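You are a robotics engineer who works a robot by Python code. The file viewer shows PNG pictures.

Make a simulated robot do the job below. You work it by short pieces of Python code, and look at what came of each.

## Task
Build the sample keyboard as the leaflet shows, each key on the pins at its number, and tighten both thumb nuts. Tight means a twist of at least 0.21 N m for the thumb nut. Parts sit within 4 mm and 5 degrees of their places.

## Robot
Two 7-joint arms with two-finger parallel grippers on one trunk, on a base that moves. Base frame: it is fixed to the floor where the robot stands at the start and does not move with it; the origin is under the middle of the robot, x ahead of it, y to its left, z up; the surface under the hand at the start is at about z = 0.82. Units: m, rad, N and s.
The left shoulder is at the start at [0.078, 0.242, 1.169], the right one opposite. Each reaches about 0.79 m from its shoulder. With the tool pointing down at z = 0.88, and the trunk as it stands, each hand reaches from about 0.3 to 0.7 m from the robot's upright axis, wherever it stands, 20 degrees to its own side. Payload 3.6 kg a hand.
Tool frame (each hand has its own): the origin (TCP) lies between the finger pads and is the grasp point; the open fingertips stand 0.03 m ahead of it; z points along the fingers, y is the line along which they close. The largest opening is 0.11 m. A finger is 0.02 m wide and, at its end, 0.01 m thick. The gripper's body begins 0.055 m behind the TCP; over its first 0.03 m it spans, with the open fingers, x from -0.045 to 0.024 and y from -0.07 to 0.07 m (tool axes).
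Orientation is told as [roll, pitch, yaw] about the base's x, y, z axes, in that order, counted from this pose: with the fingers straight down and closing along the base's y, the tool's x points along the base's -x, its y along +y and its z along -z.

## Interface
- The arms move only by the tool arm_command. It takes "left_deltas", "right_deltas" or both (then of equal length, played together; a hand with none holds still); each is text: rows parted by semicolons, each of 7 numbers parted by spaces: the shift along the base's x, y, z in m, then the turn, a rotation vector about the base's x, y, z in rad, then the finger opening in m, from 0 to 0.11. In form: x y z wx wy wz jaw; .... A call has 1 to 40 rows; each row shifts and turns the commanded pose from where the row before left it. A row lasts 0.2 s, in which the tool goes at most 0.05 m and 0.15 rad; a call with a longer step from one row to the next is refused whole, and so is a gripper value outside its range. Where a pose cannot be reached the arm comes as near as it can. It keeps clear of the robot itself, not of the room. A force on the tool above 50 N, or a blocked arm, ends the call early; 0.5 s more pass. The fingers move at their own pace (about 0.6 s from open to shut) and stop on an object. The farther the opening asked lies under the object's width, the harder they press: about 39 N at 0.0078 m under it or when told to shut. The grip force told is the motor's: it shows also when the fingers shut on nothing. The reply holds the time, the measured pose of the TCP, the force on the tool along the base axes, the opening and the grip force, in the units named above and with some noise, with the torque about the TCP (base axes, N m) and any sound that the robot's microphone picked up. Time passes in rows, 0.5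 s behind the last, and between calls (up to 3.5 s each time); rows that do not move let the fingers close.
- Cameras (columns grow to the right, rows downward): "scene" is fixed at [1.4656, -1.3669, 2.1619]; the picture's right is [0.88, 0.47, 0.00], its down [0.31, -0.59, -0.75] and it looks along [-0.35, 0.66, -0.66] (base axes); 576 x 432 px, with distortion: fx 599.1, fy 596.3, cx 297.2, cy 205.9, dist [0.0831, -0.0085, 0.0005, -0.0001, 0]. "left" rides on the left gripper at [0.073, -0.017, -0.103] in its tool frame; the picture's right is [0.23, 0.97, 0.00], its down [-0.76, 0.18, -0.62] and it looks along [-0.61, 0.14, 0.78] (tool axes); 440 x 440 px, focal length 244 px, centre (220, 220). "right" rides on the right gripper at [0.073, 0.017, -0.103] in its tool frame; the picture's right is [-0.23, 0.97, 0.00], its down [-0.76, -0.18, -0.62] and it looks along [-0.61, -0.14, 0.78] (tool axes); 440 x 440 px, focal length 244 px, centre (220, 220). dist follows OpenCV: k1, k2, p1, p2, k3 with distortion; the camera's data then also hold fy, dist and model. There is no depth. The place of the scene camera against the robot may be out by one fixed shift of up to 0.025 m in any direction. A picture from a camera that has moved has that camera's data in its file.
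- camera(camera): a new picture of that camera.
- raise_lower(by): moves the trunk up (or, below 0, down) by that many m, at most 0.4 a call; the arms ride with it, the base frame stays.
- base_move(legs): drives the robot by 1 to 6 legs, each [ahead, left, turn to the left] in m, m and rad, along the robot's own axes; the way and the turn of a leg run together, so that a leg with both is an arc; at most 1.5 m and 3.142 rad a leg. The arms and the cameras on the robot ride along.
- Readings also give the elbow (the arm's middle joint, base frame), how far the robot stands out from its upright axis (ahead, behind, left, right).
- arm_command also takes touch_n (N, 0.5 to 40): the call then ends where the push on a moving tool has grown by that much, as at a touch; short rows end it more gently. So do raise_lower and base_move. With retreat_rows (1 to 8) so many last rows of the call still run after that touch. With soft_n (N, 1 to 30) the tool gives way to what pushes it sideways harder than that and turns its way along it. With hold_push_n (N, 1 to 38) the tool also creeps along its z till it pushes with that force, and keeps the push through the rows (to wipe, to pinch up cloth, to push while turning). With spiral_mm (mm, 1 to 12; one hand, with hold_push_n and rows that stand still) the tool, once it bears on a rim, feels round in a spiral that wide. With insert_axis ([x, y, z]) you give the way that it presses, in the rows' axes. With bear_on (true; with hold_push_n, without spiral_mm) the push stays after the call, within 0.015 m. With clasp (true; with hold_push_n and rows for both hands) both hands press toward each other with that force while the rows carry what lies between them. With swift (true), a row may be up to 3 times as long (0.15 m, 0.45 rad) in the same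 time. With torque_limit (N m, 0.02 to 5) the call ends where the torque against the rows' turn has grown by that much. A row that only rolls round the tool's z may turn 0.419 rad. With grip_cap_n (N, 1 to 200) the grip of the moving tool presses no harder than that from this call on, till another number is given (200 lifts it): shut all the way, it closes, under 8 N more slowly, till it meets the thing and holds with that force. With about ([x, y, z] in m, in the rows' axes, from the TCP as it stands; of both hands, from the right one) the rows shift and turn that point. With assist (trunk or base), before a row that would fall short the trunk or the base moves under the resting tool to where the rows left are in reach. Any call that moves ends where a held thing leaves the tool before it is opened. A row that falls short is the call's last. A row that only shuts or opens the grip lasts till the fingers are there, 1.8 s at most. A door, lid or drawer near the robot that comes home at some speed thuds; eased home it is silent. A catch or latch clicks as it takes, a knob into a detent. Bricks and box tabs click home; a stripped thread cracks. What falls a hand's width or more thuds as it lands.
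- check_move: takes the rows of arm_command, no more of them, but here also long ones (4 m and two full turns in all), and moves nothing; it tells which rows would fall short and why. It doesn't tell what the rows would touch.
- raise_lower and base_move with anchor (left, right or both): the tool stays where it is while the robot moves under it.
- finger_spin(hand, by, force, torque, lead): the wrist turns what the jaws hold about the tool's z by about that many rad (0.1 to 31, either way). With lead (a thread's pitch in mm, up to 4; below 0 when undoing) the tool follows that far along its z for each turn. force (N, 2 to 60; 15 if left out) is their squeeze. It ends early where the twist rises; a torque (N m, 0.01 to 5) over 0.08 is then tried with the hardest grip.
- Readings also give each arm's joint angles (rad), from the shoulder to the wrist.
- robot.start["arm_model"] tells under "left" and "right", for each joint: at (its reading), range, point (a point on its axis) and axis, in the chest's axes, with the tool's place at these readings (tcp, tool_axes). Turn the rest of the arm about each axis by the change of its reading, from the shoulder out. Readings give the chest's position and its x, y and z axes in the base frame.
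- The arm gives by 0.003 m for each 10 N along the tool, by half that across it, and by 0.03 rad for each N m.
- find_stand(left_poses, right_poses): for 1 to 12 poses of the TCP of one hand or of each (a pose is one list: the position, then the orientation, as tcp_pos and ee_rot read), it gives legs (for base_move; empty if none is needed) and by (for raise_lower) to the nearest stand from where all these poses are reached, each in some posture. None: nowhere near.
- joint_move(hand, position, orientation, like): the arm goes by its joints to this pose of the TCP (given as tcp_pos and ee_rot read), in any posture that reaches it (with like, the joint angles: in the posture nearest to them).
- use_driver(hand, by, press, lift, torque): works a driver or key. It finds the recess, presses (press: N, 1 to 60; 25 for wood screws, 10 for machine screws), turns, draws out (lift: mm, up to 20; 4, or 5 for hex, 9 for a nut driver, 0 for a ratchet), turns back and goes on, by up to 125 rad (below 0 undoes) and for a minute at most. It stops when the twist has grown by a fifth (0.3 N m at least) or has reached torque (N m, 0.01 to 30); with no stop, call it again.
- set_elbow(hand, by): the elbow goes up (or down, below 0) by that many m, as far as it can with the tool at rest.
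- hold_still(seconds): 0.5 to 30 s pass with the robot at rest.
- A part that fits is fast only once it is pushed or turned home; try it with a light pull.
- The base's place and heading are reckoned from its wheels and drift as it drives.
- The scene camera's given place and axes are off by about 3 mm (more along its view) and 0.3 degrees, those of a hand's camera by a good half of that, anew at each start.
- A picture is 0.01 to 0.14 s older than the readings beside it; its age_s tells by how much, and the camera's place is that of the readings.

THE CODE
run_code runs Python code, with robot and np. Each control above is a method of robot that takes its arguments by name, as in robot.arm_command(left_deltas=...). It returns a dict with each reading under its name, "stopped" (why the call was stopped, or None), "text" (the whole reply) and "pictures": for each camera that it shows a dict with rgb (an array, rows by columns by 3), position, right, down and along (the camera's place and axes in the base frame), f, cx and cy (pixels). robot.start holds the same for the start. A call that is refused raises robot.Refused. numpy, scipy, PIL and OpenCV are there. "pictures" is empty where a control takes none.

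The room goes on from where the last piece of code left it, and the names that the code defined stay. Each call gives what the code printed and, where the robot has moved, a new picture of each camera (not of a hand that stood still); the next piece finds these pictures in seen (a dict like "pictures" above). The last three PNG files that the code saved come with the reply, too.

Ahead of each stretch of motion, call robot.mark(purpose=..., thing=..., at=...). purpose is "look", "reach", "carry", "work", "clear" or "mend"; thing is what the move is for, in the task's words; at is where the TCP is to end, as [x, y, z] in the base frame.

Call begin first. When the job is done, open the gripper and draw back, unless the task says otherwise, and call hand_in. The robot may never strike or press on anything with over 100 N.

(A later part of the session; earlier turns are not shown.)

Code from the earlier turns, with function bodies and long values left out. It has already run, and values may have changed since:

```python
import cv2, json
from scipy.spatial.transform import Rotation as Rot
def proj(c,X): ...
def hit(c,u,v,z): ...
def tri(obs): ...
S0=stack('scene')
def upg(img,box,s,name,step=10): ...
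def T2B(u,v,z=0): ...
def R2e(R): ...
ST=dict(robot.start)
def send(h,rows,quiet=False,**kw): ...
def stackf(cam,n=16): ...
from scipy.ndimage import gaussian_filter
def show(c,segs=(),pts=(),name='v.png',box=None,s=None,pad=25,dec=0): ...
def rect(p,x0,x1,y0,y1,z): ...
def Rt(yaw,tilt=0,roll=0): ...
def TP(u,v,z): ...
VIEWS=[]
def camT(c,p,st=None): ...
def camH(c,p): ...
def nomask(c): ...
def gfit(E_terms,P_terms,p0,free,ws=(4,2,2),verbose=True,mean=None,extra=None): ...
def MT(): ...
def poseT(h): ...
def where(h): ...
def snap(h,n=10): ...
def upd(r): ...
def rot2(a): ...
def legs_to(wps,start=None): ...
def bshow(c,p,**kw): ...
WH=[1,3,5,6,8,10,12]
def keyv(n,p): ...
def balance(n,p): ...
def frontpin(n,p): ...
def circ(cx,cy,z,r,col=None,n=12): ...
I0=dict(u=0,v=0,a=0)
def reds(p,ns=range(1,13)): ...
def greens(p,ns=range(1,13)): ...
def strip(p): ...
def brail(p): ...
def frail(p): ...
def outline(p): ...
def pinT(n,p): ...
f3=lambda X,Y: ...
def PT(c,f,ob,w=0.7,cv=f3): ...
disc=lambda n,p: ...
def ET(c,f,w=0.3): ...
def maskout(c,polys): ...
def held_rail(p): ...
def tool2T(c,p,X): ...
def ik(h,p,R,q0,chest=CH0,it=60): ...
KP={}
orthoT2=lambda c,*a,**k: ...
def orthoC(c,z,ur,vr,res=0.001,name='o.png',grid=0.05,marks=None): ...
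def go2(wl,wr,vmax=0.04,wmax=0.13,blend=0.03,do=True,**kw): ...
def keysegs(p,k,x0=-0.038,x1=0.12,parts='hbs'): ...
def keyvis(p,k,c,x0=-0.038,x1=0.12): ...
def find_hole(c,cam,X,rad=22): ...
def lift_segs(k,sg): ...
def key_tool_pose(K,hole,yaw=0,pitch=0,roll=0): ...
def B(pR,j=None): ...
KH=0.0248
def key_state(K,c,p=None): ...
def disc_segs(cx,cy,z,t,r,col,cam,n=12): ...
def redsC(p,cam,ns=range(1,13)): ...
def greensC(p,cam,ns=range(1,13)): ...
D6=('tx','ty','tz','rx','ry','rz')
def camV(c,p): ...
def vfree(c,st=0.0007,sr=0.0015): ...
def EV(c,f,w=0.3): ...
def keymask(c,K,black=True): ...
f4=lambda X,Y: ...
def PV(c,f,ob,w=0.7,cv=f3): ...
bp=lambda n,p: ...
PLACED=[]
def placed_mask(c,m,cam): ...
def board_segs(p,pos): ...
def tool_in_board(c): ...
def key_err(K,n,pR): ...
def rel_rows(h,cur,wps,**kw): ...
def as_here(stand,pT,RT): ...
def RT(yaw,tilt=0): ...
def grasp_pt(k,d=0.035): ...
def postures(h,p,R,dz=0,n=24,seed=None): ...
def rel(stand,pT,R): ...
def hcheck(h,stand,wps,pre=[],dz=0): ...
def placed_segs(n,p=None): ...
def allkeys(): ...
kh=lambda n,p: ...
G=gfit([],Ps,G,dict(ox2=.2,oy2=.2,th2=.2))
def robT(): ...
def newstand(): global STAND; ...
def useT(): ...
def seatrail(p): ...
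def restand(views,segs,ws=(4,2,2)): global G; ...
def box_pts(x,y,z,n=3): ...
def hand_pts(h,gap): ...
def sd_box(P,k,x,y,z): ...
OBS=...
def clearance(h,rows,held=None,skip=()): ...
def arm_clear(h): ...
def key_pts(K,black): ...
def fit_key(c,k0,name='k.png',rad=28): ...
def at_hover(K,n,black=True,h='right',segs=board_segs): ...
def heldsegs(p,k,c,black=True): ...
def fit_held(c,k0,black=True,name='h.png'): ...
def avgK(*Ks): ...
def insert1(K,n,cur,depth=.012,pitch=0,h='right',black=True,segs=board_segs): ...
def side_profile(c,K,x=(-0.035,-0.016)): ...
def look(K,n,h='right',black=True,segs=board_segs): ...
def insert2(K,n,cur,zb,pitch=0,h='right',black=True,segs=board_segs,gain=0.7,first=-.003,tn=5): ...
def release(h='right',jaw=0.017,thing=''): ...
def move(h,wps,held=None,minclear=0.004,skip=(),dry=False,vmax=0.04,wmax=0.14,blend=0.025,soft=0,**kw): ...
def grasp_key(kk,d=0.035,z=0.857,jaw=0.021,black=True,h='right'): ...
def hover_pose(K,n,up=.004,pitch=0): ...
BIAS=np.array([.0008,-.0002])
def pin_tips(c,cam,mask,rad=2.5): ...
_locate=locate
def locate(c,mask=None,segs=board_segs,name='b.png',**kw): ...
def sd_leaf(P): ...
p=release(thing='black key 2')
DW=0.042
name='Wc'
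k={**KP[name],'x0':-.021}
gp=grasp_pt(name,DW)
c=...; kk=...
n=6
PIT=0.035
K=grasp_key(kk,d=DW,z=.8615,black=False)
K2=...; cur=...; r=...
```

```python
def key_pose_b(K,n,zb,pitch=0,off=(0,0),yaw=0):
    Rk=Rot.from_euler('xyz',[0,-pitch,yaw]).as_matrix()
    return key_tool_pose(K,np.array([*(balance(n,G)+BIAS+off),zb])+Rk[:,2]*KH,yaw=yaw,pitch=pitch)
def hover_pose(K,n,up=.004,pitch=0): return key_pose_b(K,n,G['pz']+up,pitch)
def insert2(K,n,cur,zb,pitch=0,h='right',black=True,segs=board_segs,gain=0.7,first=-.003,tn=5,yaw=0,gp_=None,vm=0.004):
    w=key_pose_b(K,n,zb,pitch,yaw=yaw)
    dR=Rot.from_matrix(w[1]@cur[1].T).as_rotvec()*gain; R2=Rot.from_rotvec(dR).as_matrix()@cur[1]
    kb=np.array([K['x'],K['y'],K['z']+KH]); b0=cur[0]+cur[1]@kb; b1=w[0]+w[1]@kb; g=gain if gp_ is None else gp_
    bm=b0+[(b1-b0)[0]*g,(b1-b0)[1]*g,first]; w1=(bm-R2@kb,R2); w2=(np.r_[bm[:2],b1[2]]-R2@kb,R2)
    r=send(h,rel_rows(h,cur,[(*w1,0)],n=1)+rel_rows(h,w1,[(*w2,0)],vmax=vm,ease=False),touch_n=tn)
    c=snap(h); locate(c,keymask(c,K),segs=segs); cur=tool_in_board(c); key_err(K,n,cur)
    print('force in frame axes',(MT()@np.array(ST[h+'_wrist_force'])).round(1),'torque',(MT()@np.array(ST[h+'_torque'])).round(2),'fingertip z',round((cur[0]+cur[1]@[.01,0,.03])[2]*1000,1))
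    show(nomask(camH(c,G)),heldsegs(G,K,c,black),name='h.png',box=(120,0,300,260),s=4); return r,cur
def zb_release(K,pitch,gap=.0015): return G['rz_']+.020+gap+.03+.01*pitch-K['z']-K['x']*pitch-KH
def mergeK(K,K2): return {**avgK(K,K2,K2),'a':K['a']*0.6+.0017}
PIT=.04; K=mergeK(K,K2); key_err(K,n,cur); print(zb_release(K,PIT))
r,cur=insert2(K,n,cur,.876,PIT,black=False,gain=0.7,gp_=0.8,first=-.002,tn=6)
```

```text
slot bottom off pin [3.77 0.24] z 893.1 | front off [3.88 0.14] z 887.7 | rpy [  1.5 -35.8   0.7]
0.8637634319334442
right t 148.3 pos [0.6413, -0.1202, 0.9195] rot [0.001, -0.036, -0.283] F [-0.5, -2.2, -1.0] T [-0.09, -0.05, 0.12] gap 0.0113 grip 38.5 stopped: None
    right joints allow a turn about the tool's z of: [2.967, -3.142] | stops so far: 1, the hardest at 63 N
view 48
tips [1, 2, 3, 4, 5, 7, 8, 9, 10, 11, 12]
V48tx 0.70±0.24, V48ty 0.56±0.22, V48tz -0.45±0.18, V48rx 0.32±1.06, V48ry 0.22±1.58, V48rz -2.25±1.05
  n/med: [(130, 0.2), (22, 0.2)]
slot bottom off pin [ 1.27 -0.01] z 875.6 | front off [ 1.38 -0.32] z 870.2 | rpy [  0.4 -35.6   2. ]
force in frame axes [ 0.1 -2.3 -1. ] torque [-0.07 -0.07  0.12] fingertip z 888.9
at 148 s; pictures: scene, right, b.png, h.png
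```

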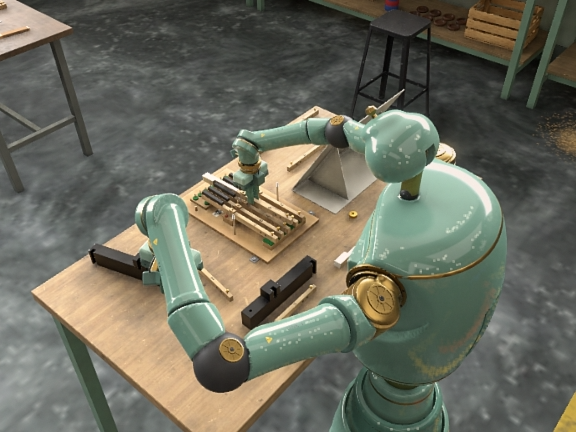

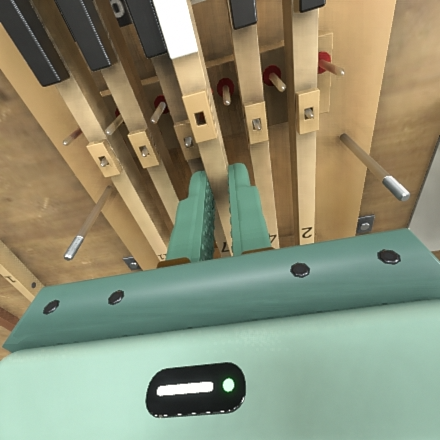

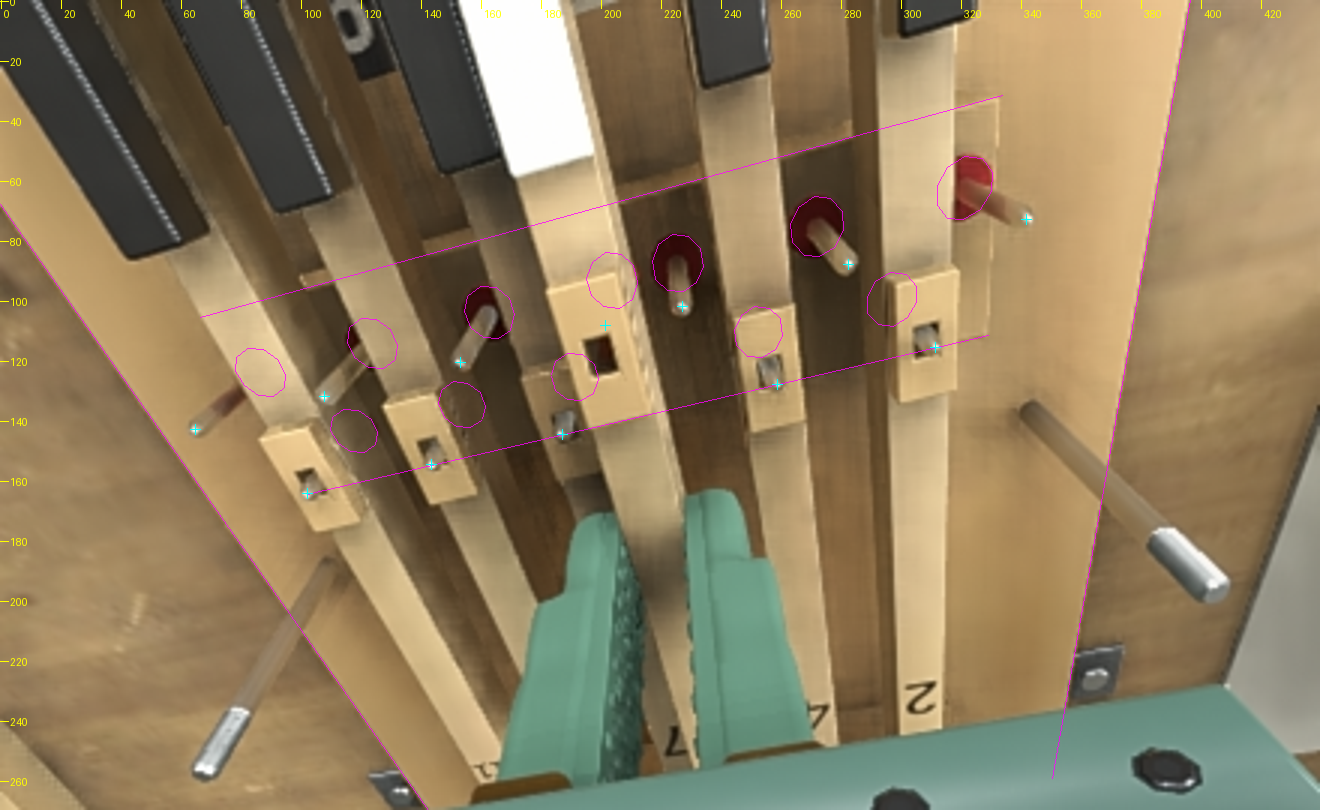

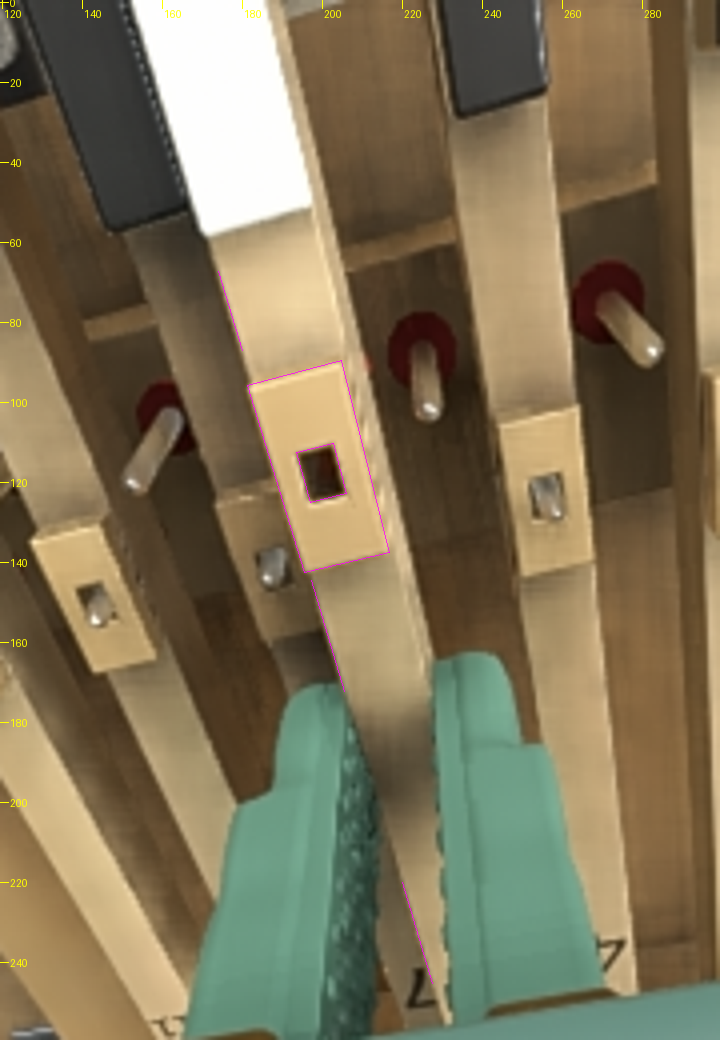

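```python
BIAS=np.array([.0008,-.0004])
r,cur=insert2(K,n,cur,zb_release(K,PIT),PIT,black=False,gain=0.7,gp_=1.0,first=-.002,tn=4,vm=.003)
```

```text
right t 149.8 pos [0.6417, -0.1197, 0.9094] rot [0.002, -0.037, -0.286] F [-1.7, -2.5, -0.6] T [-0.05, 0.07, 0.13] gap 0.0113 grip 39.7 stopped: None
    right joints allow a turn about the tool's z of: [2.967, -3.142] | stops so far: 1, the hardest at 63 N
view 49
tips [1, 2, 3, 4, 5, 7, 8, 9, 10, 11, 12]
V49tx 0.80±0.22, V49ty 0.57±0.19, V49tz 0.40±0.17, V49rx -0.63±0.99, V49ry 0.06±1.58, V49rz -1.59±1.04
  n/med: [(126, 0.22), (22, 0.15)]
slot bottom off pin [0.54 0.08] z 864.1 | front off [0.66 0.17] z 857.9 | rpy [  0.6 -41.2  -0.5]
force in frame axes [-0.9 -2.9 -0.6] torque [-0.07  0.05  0.13] fingertip z 877.6
at 150 s; pictures: scene, right, b.png, h.png
```

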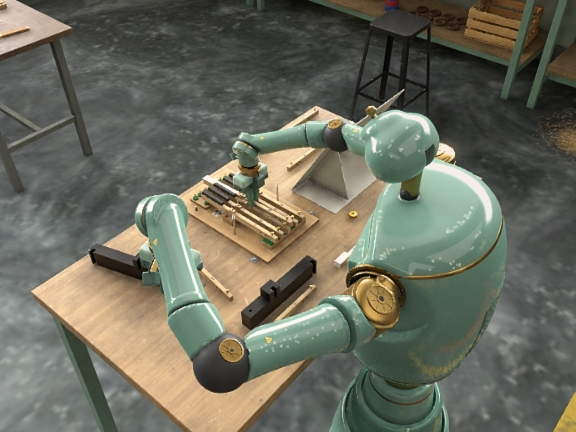

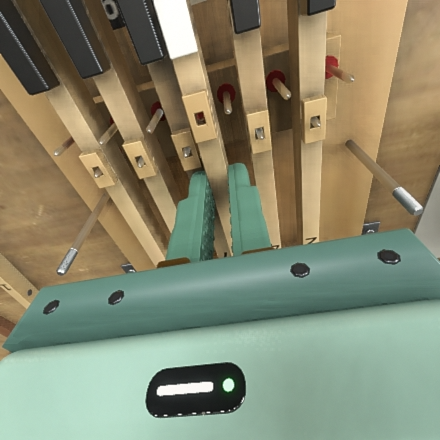

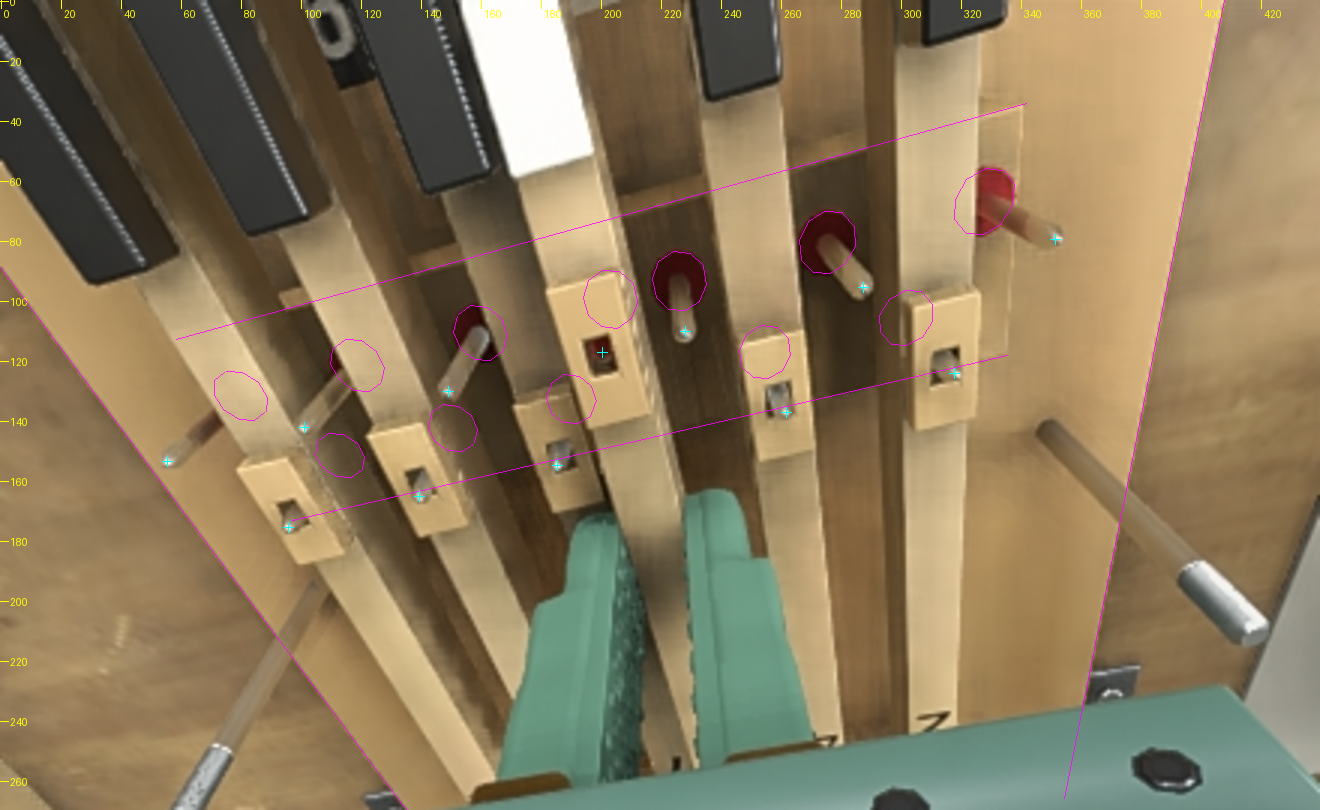

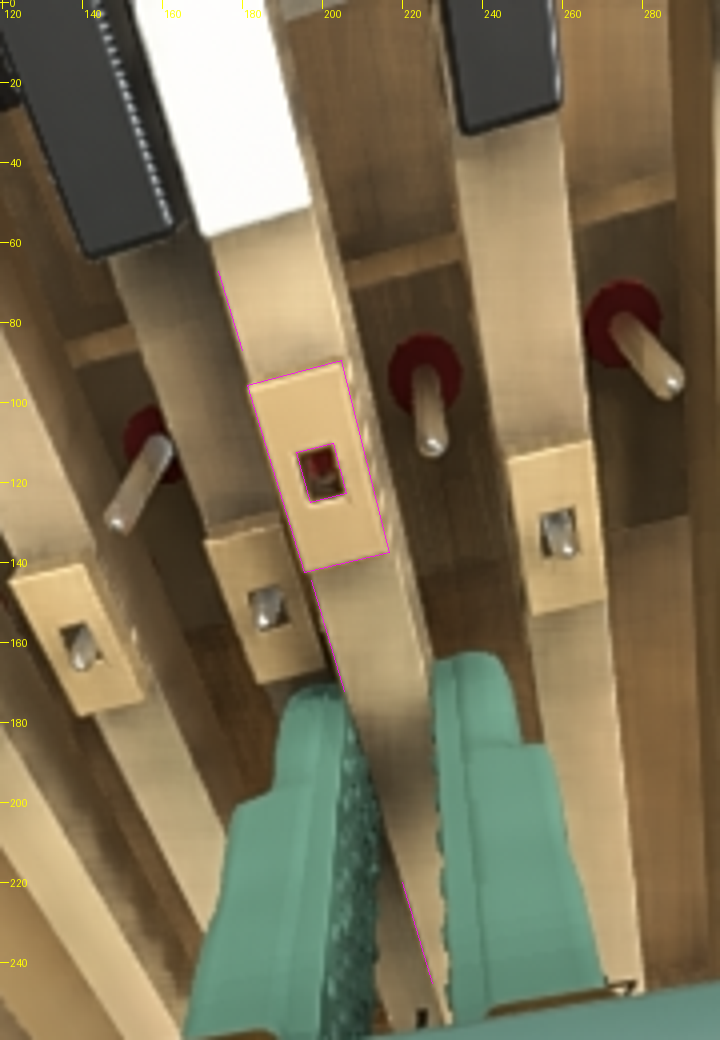

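```python
def seated(n,h='right',name='a.png'):
    """fit the released key's height and tilt against the frame"""
    c=snap(h); PLACED.append(n); cam=locate(c,name=None); b=balance(n,G); s=-1 if h=='right' else 1
    def sg(p):
        pp={**p,'kbz':0,'kz1':-.005}; L=keysegs(pp,I0,parts='hb')
        if n in WH: L+=[((-.0245,-.006,-.0035),(-.0245,.006,-.0035))]
        R=Rot.from_euler('xyz',[0,p['sp'],0]).as_matrix()
        return [tuple(np.array([b[0]+p['su_'],b[1]+p['sv_'],p['sz_']])+R@np.array(q_) for q_ in s_) for s_ in L]
    p={**G,'su_':0.,'sv_':0.,'sz_':G['rz_']+KH,'sp':0.}
    p=gfit([(lambda p:nomask(cam),sg,0.4)],[],p,dict(su_=.001,sv_=.0005,sz_=.005),ws=(3,2))
    show(cam,sg(p)+[s_ for m in PLACED for s_ in placed_segs(m)[:4]],[pinT(i,G) for i in range(1,13)],name=name,box=(100,0,330,230),s=5)
    sc=stackf('scene',8); sc['stand']=0; show(camT(sc,G),[s_ for m in PLACED if m in WH for s_ in white_top(m)],name='s.png',box=(180,160,310,255),s=10)
def white_top(n,z=None):
    z=G['rz_']+.0215 if z is None else z; f=frontpin(n,G); b=balance(n,G)
    return rect(I0,b[0]-.174,b[0]-.125,f[1]-.0112,f[1]+.0112,z)+[((b[0]-.125,b[1]+y,z),(b[0]-.024,b[1]+y,z)) for y in(-.006,.006)]
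p=release(thing='white key 6')
seated(6)
```

```text
gap 0.0169 F [1.1, -0.1, -0.6]
view 50
tips [1, 2, 3, 4, 5, 6, 7, 8, 9, 10, 11, 12]
V50tx 0.91±0.21, V50ty 0.20±0.19, V50tz -0.25±0.17, V50rx 0.54±0.97, V50ry -0.00±1.56, V50rz -2.07±1.05
  n/med: [(123, 0.17), (24, 0.17)]
su_ -0.40±0.16, sv_ -0.05±0.11, sz_ 882.50±0.60
  n/med: [(94, 0.54)]
at 151 s; pictures: scene, right, a.png, s.png
```

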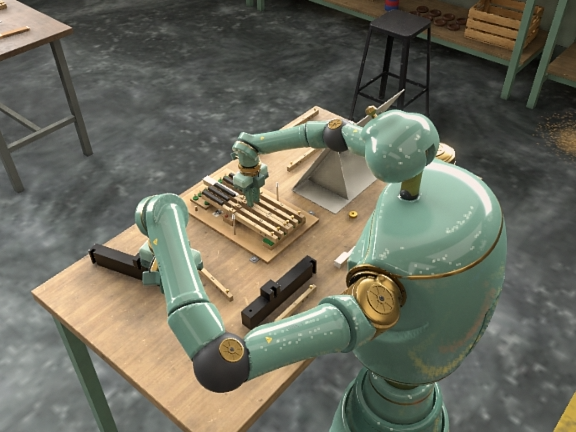

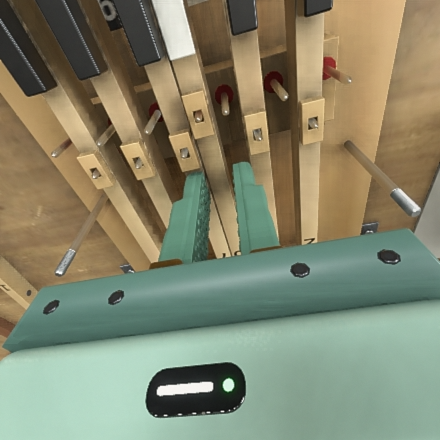

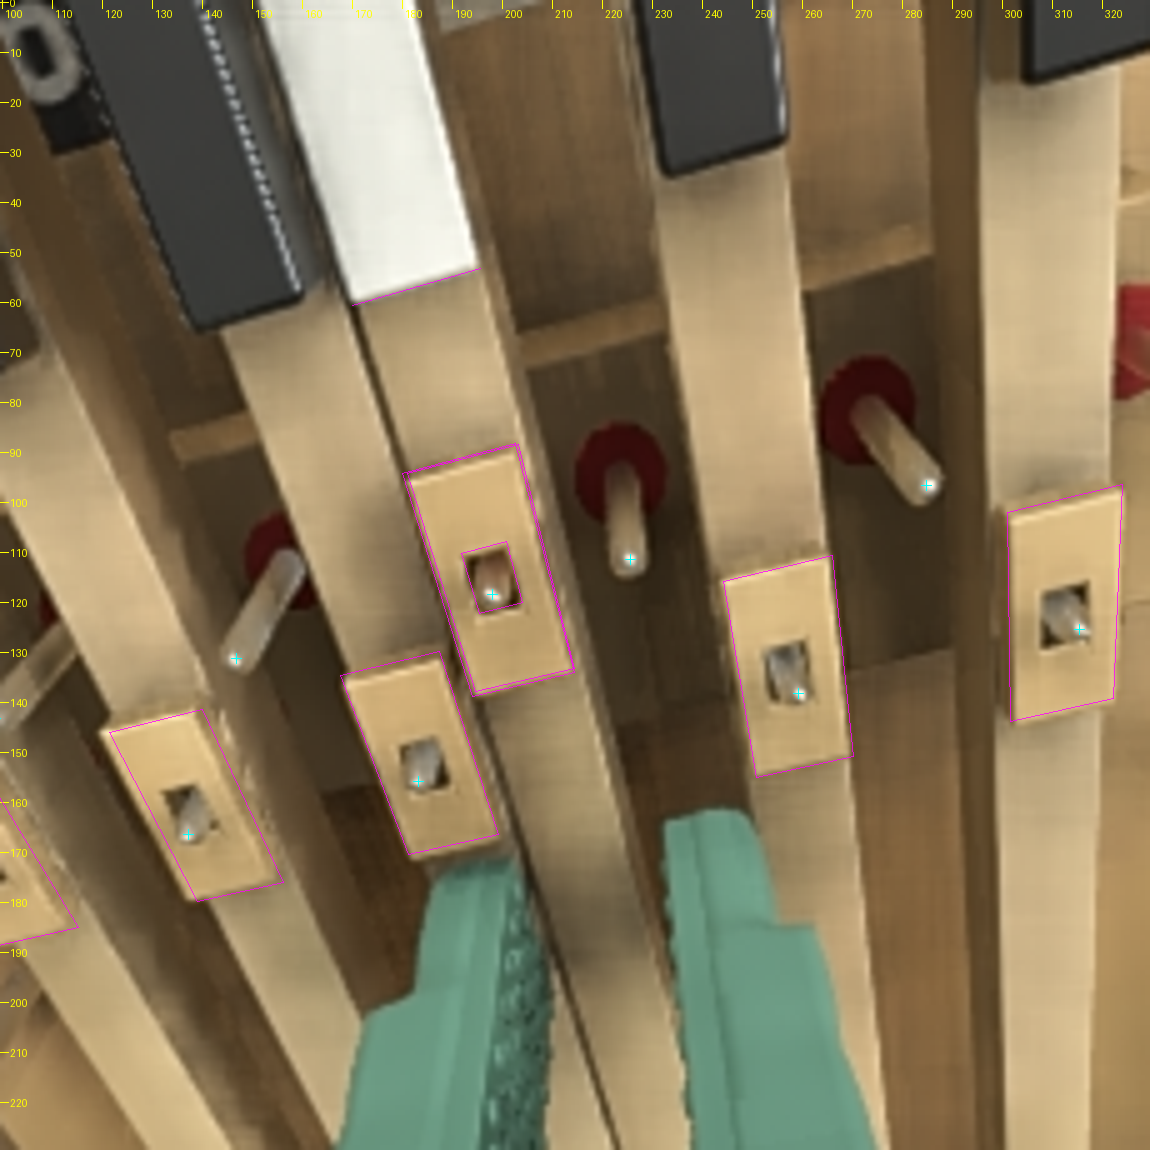

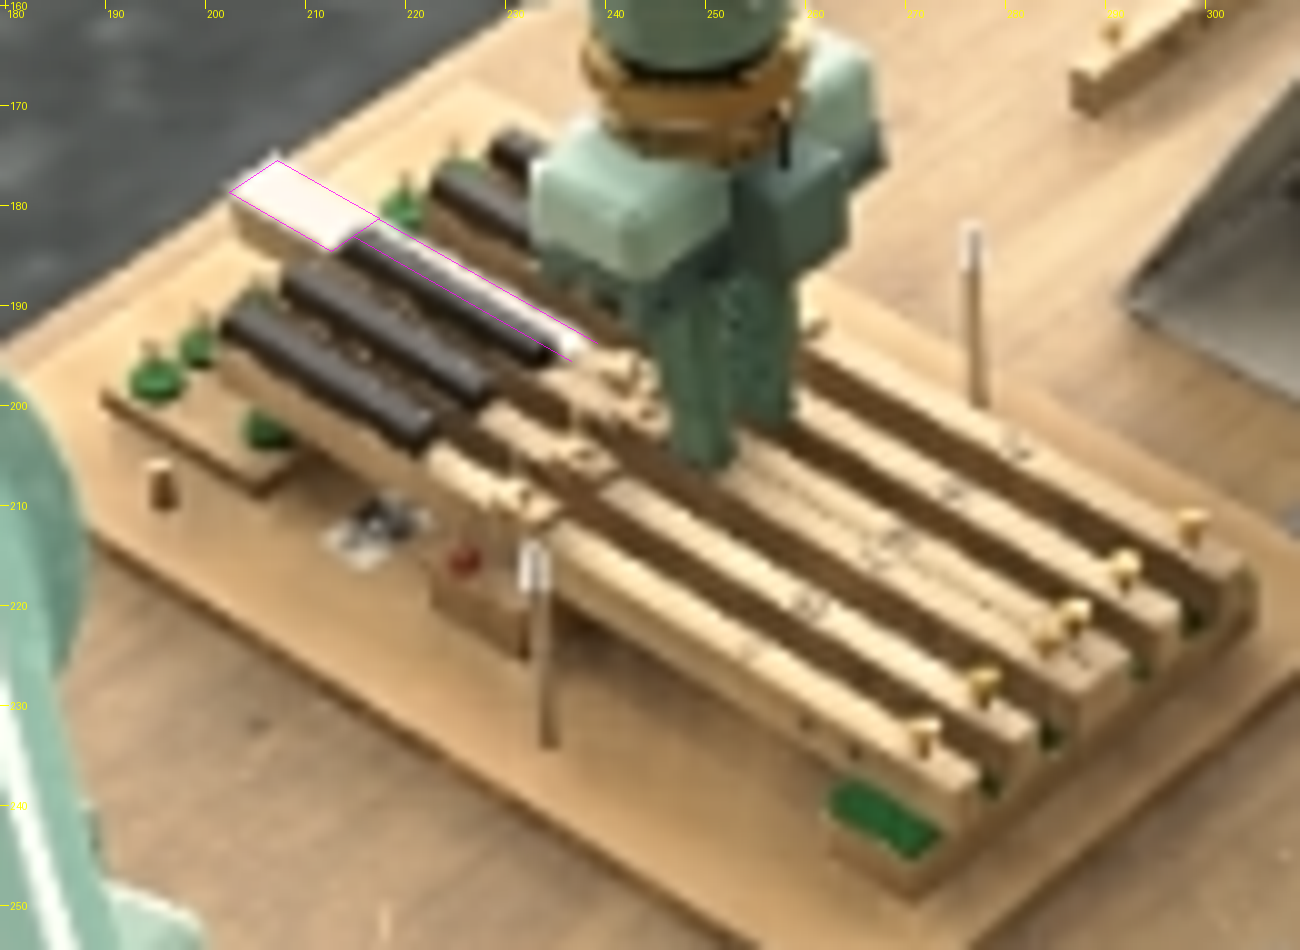

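```python
gam=lambda im,g=0.55:(255*(np.clip(im,0,255)/255.)**g).astype(np.uint8)
upg(gam(VIEWS[35]['flt']),(265,85,415,245),7,'a.png'); upg(gam(VIEWS[40]['flt']),(0,105,160,285),7,'b.png'); upg(gam(S0['rgb']),(232,248,322,335),14,'c.png',5)
```

```text
at 151 s; pictures: a.png, b.png, c.png
```

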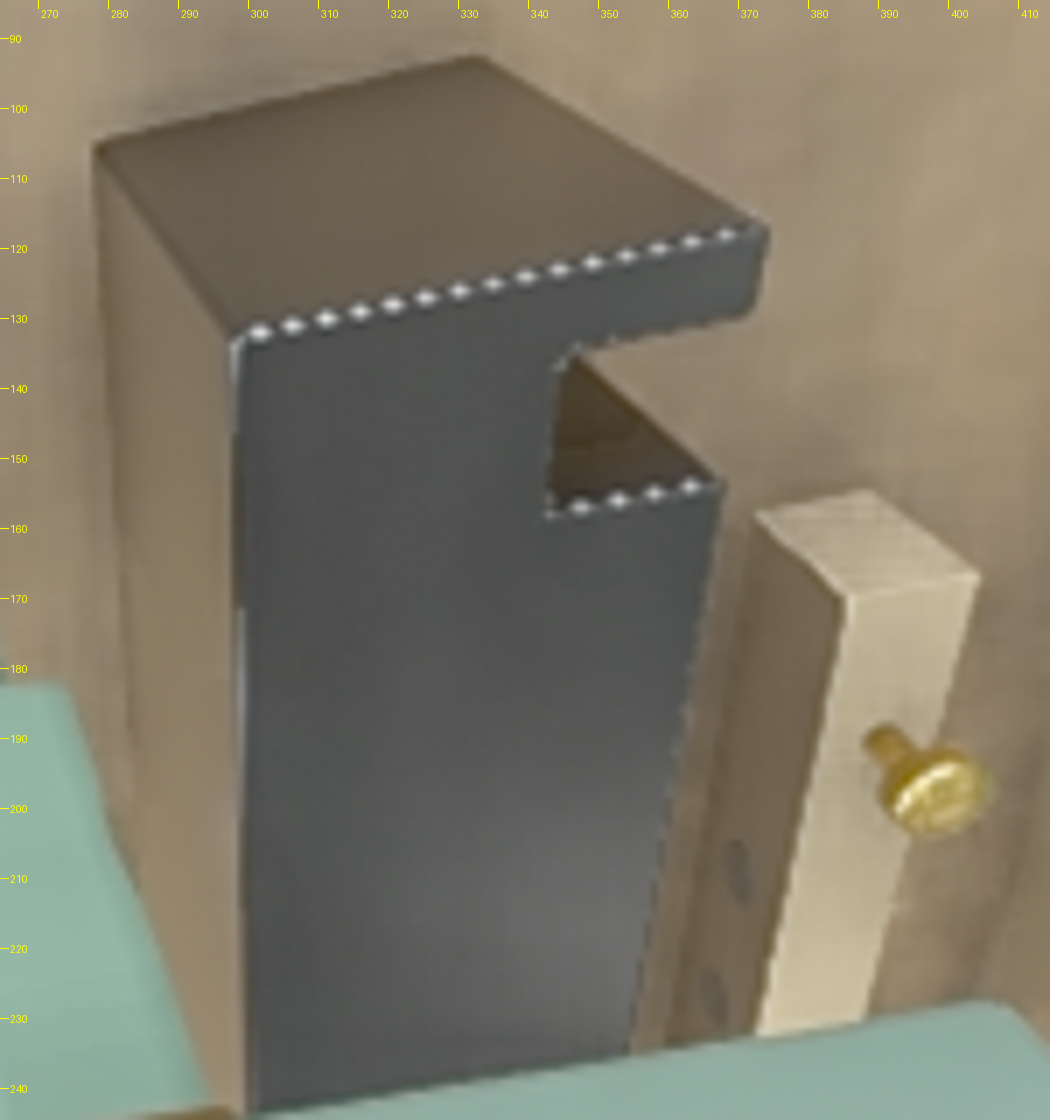

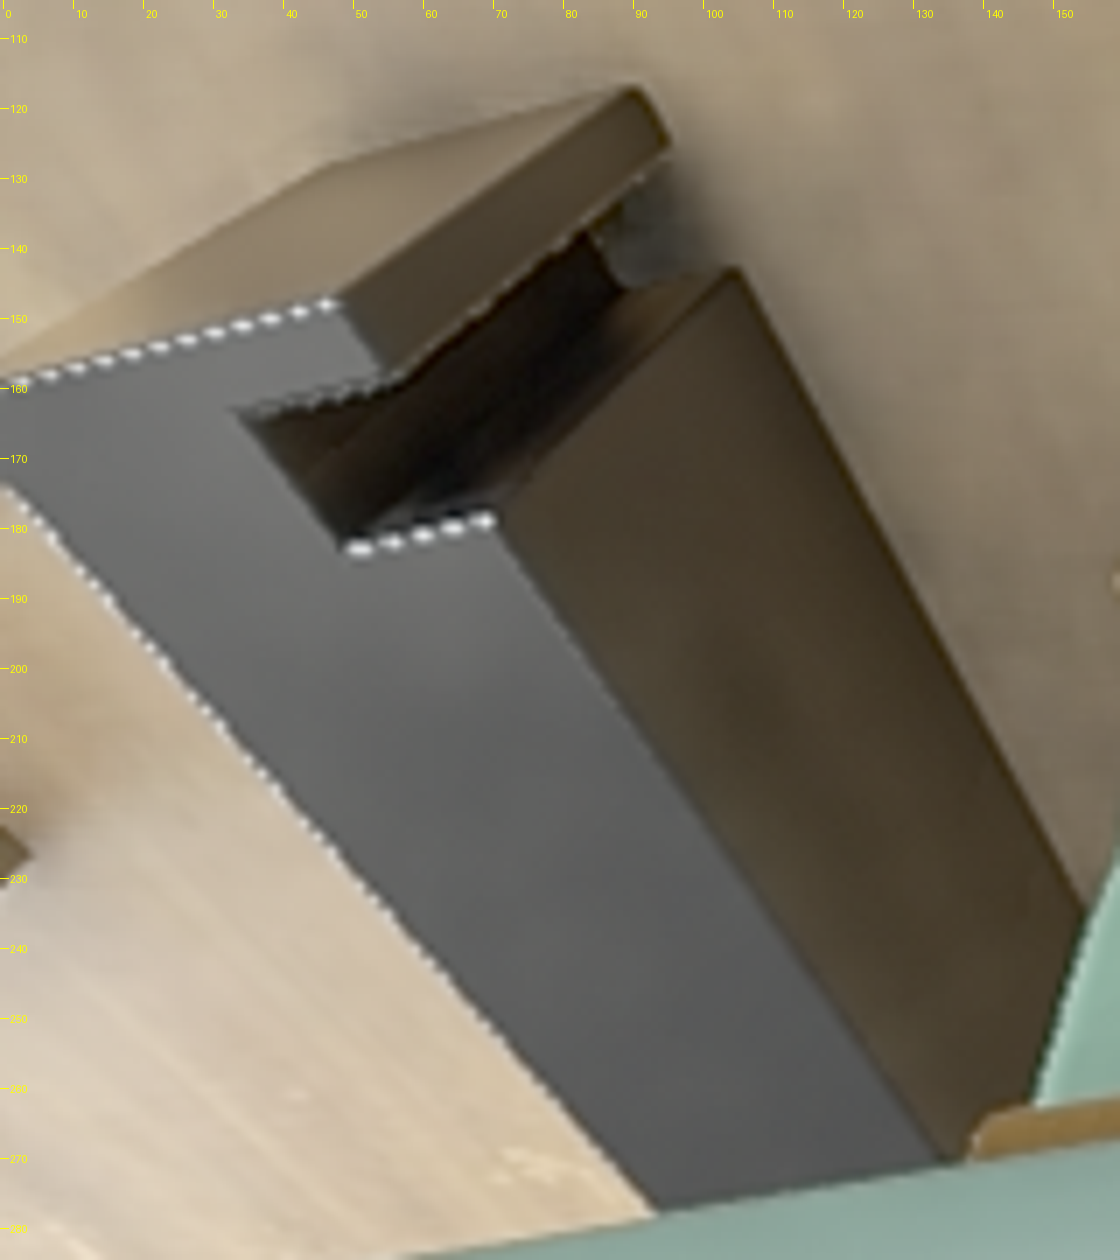

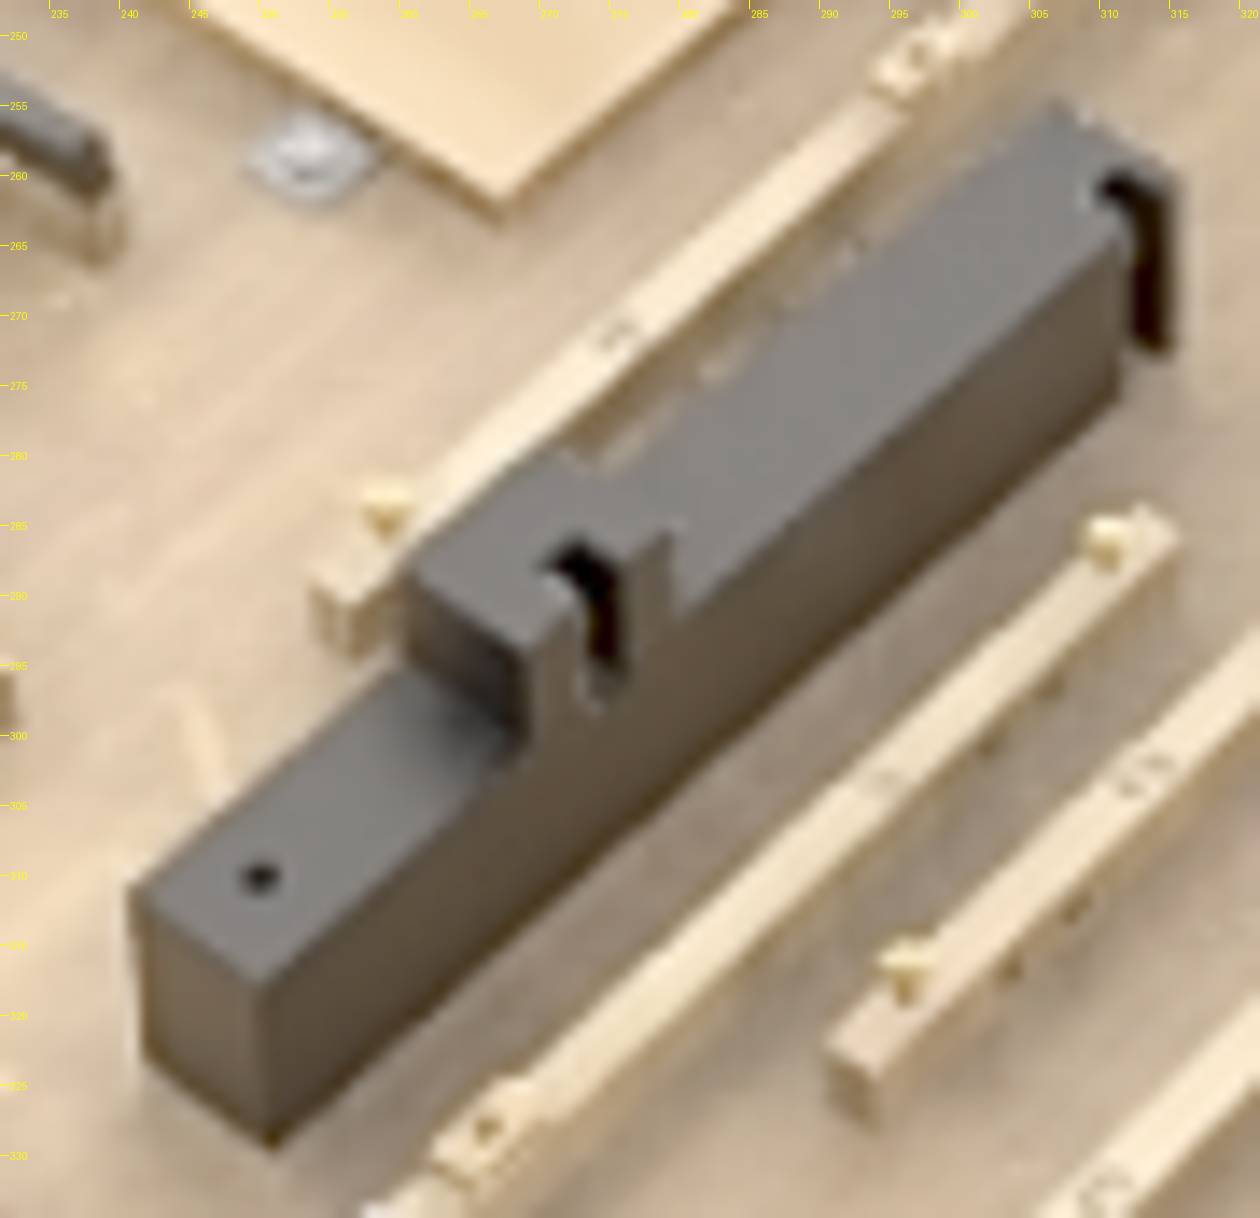

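```python
a35=camT(VIEWS[35],G); a40=camT(VIEWS[40],G); cs=camT(S0,G)
for n_,ob in dict(topFin=[(a35,374.5,116.7),(a40,48,147.5)],slot1in=[(a35,372,129.3),(a40,56,158.5)],slot1deep=[(a35,344.5,135),(a40,32.5,163)],slot2deep=[(a35,342.3,158),(a40,48.7,183.5)],slot2in=[(a35,367.7,153.3),(a40,70.8,178.7)],botFin=[(a35,333,92.3),(a40,90.5,116.5)],botFout=[(a35,277.5,105),(a40,47,127.5)]).items():
    X,e=tri(ob); print(n_,(X*1000).round(1),np.array(e).ravel())
print('topFout',hit(a35,297.5,133,.877).round(4),'edge',hit(a35,299.5,243,.877).round(4),hit(a35,354.5,235,.877).round(4),hit(a40,134.5,271,.877).round(4),hit(a40,154.5,233.5,.819).round(4))
for n_,(u,v,z) in dict(hole=(250,310,.877),rearIn=(250.5,318,.877),rearOut=(241,311,.877),rearInB=(251,329.3,.819),bossRin=(269,294,.903),bossRout=(260.3,288,.903),bossFin=(279.2,285.3,.903),fin=(315.3,260,.877)).items(): print(n_,hit(cs,u,v,z).round(4))
cw=camT(VIEWS[40],G); print('key10 end',hit(cw,159.5,187,.839).round(4),hit(a35,385.3,170,.839).round(4),hit(a35,404.5,166.5,.839).round(4),hit(a35,372.5,232,.839).round(4))
```

```text
topFin [551.2 -56.2 873.1] [-0.   0.2 -0.1 -0.1]
slot1in [551.2 -62.4 872.8] [-0.   0.3 -0.1 -0.3]
slot1deep [538.  -61.7 873.6] [ 0.  -0.2  0.1  0.2]
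slot2deep [538.  -74.3 873.4] [-0.   0.2 -0.  -0.1]
slot2in [551.1 -75.  872.5] [-0.   0.1 -0.  -0. ]
botFin [551.  -56.1 819.9] [-0.   0.1 -0.  -0. ]
botFout [515.9 -56.  818.1] [ 0.  -0.5  0.1  0.4]
topFout [ 0.5147 -0.0543  0.877 ] edge [ 0.5139 -0.1284  0.877 ] [ 0.5486 -0.129   0.877 ] [ 0.5535 -0.1516  0.877 ] [ 0.5499 -0.1664  0.819 ]
hole [ 0.532  -0.3171  0.877 ]
rearIn [ 0.5513 -0.3356  0.877 ]
rearOut [ 0.5159 -0.3348  0.877 ]
rearInB [ 0.5453 -0.3316  0.819 ]
bossRin [ 0.5495 -0.2593  0.903 ]
bossRout [ 0.5172 -0.2587  0.903 ]
bossFin [ 0.5504 -0.2187  0.903 ]
fin [ 0.5524 -0.0625  0.877 ]
key10 end [ 0.583  -0.1091  0.839 ] [ 0.5825 -0.1095  0.839 ] [ 0.5949 -0.1096  0.839 ] [ 0.583  -0.1687  0.839 ]
at 151 s; pictures: none, as the robot has not moved
```

```python
OBS['C2']=(I0,(.515,.551),(-.336,-.055),(.82,.874)); OBS['C2b']=(I0,(.515,.551),(-.261,-.217),(.82,.90))
KP['We'].update(u=.589)
name='We'; k={**KP[name],'x0':-.021}; gp=grasp_pt(name,DW)
robot.mark(purpose='reach',thing='white key 10',at=TP(gp[0],gp[1],.862).tolist())
r=move('right',[(TP(p[0],p[1],.955),Rt(0),.017),(TP(.40,-.10,.98),Rt(.7),.02),(TP(gp[0]+.002,gp[1],.965),Rt(k['a']),.022),(TP(gp[0]+.001,gp[1],.888),None,.022)],skip=('pins','keys'),blend=.012,soft=.015,minclear=.003)
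if r: where('right'); c=snap('right'); kk=fit_key(c,k)
```

```text
19 rows: every row is in reach
clear(mm,row): {'hand-C2': (11, 19), 'hand-C2b': (6, 16)}
right t 154.8 pos [0.8978, -0.4892, 0.8876] rot [0.005, 0.0, 1.289] F [0.3, 0.4, -0.4] T [-0.01, -0.01, -0.03] gap 0.0214 grip 0.0 stopped: None
    right joints allow a turn about the tool's z of: [3.316, -3.142] | stops so far: 1, the hardest at 63 N
elbow [ 0.5  -0.03  1.19] arm axis to leaflet 0.255 q [1.52, -0.023, -1.979, 1.662, -2.175, 1.408, 0.049]
right T pos [ 591.2 -275.6  888.4] rpy [   5.6   -0.3 1574.9]
view 51
k_u 589.87±0.10, k_v -313.54±0.19, k_a 1574.58±1.37, dz -0.36±0.73
  n/med: [(133, 0.08)]
key moved by [0.9 2.8] -0.001
at 155 s; pictures: scene, right, k.png
```

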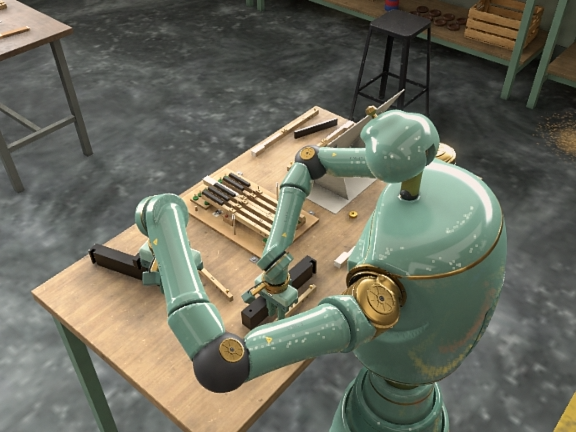

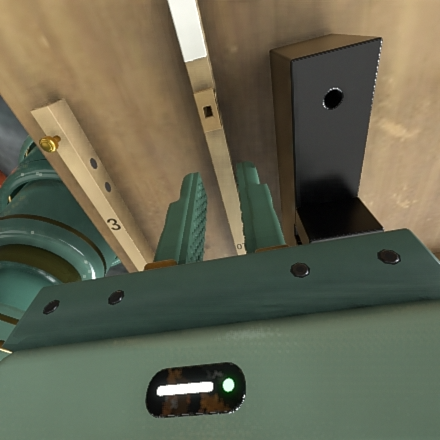

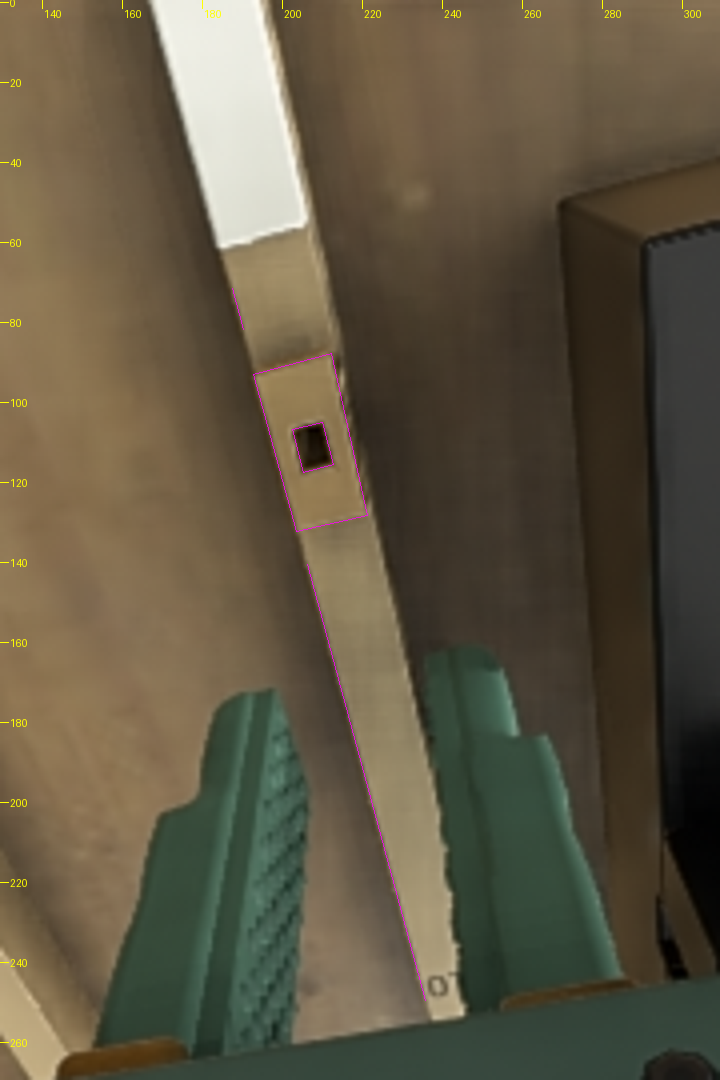

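```python
n=10
K=grasp_key(kk,d=DW,z=.8615,jaw=.02,black=False); arm_clear('right')
if K:
    hv=hover_pose(K,n,up=.008,pitch=PIT); pg,_=poseT('right')
    robot.mark(purpose='carry',thing='white key 10',at=T2B(*(hv[0]-[0,0,.03])).tolist())
    r=move('right',[(TP(pg[0]+.002,pg[1],.96),None,0),(TP(.50,-.20,.98),Rt(1.1),0),(TP(.30,-.07,.98),Rt(.12),0),(TP(*hv[0][:2],.97),B(hv)[1],0),B(hv,0)],held=key_pts(K,False),skip=('pins','keys'),soft=.012,blend=.012)
    if r: cur,K2=at_hover(K,n,False)
```

```text
right t 156.3 pos [0.8978, -0.4849, 0.862] rot [-0.007, -0.002, 1.286] F [0.5, 0.1, -0.9] T [0.02, 0.0, 0.03] gap 0.0202 grip 0.0 stopped: None
    right joints allow a turn about the tool's z of: [3.316, -3.142] | stops so far: 1, the hardest at 63 N
right T pos [ 588.4 -271.3  860.9] rpy [  -7.8   -1.9 1571.7]
right t 156.8 pos [0.8972, -0.4847, 0.86] rot [0.0, 0.001, 1.287] F [-0.5, -0.2, 1.0] T [0.0, 0.04, 0.02] gap 0.0112 grip 38.6 stopped: None
    right joints allow a turn about the tool's z of: [3.316, -3.142] | stops so far: 1, the hardest at 63 N
view 52
h_x 41.09±0.11, h_y -0.47±0.07, h_z 18.21±0.35, h_a 3.28±1.77, h_e -0.04±0.09
  n/med: [(125, 0.08)]
elbow [ 0.5  -0.02  1.17] arm axis to leaflet 0.249 q [1.468, -0.023, -2.009, 1.616, -2.197, 1.365, 0.045]
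19 rows: every row is in reach
clear(mm,row): {'hand-C2': (11, 1), 'hand-studR': (30, 19), 'hand-C2b': (11, 1), 'held-C2': (31, 1), 'held-studR': (22, 13), 'held-C2b': (24, 4)}
right t 161.0 pos [0.6255, -0.1706, 0.9383] rot [-0.004, -0.037, -0.288] F [0.3, -0.1, -0.1] T [0.0, 0.0, 0.0] gap 0.0112 grip 39.5 stopped: None
    right joints allow a turn about the tool's z of: [2.967, -3.142] | stops so far: 1, the hardest at 63 N
elbow [0.48 0.09 1.2 ] arm axis to leaflet 0.162 q [1.539, 0.354, -1.808, 0.695, -1.873, 1.583, 0.131]
right T pos [238.7 -48.3 937.7] rpy [ -3.6 -38.3  -1.9]
view 53
h_x 41.44±0.11, h_y -0.29±0.08, h_z 18.35±0.36, h_a -2.07±2.33, h_e -0.06±0.11
  n/med: [(117, 0.29)]
tips [2, 3, 4, 5, 6, 7, 8, 9, 11, 12]
V53tx 0.89±0.29, V53ty 1.13±0.25, V53tz 0.19±0.23, V53rx 0.94±1.20, V53ry 0.53±1.69, V53rz -0.74±1.23
  n/med: [(91, 0.17), (20, 0.16)]
slot bottom off pin [0.72 1.07] z 893.3 | front off [0.84 0.98] z 887.4 | rpy [ -2.8 -39.5   0.6]
at 161 s; pictures: scene, right, a.png, h.png, b.png
```

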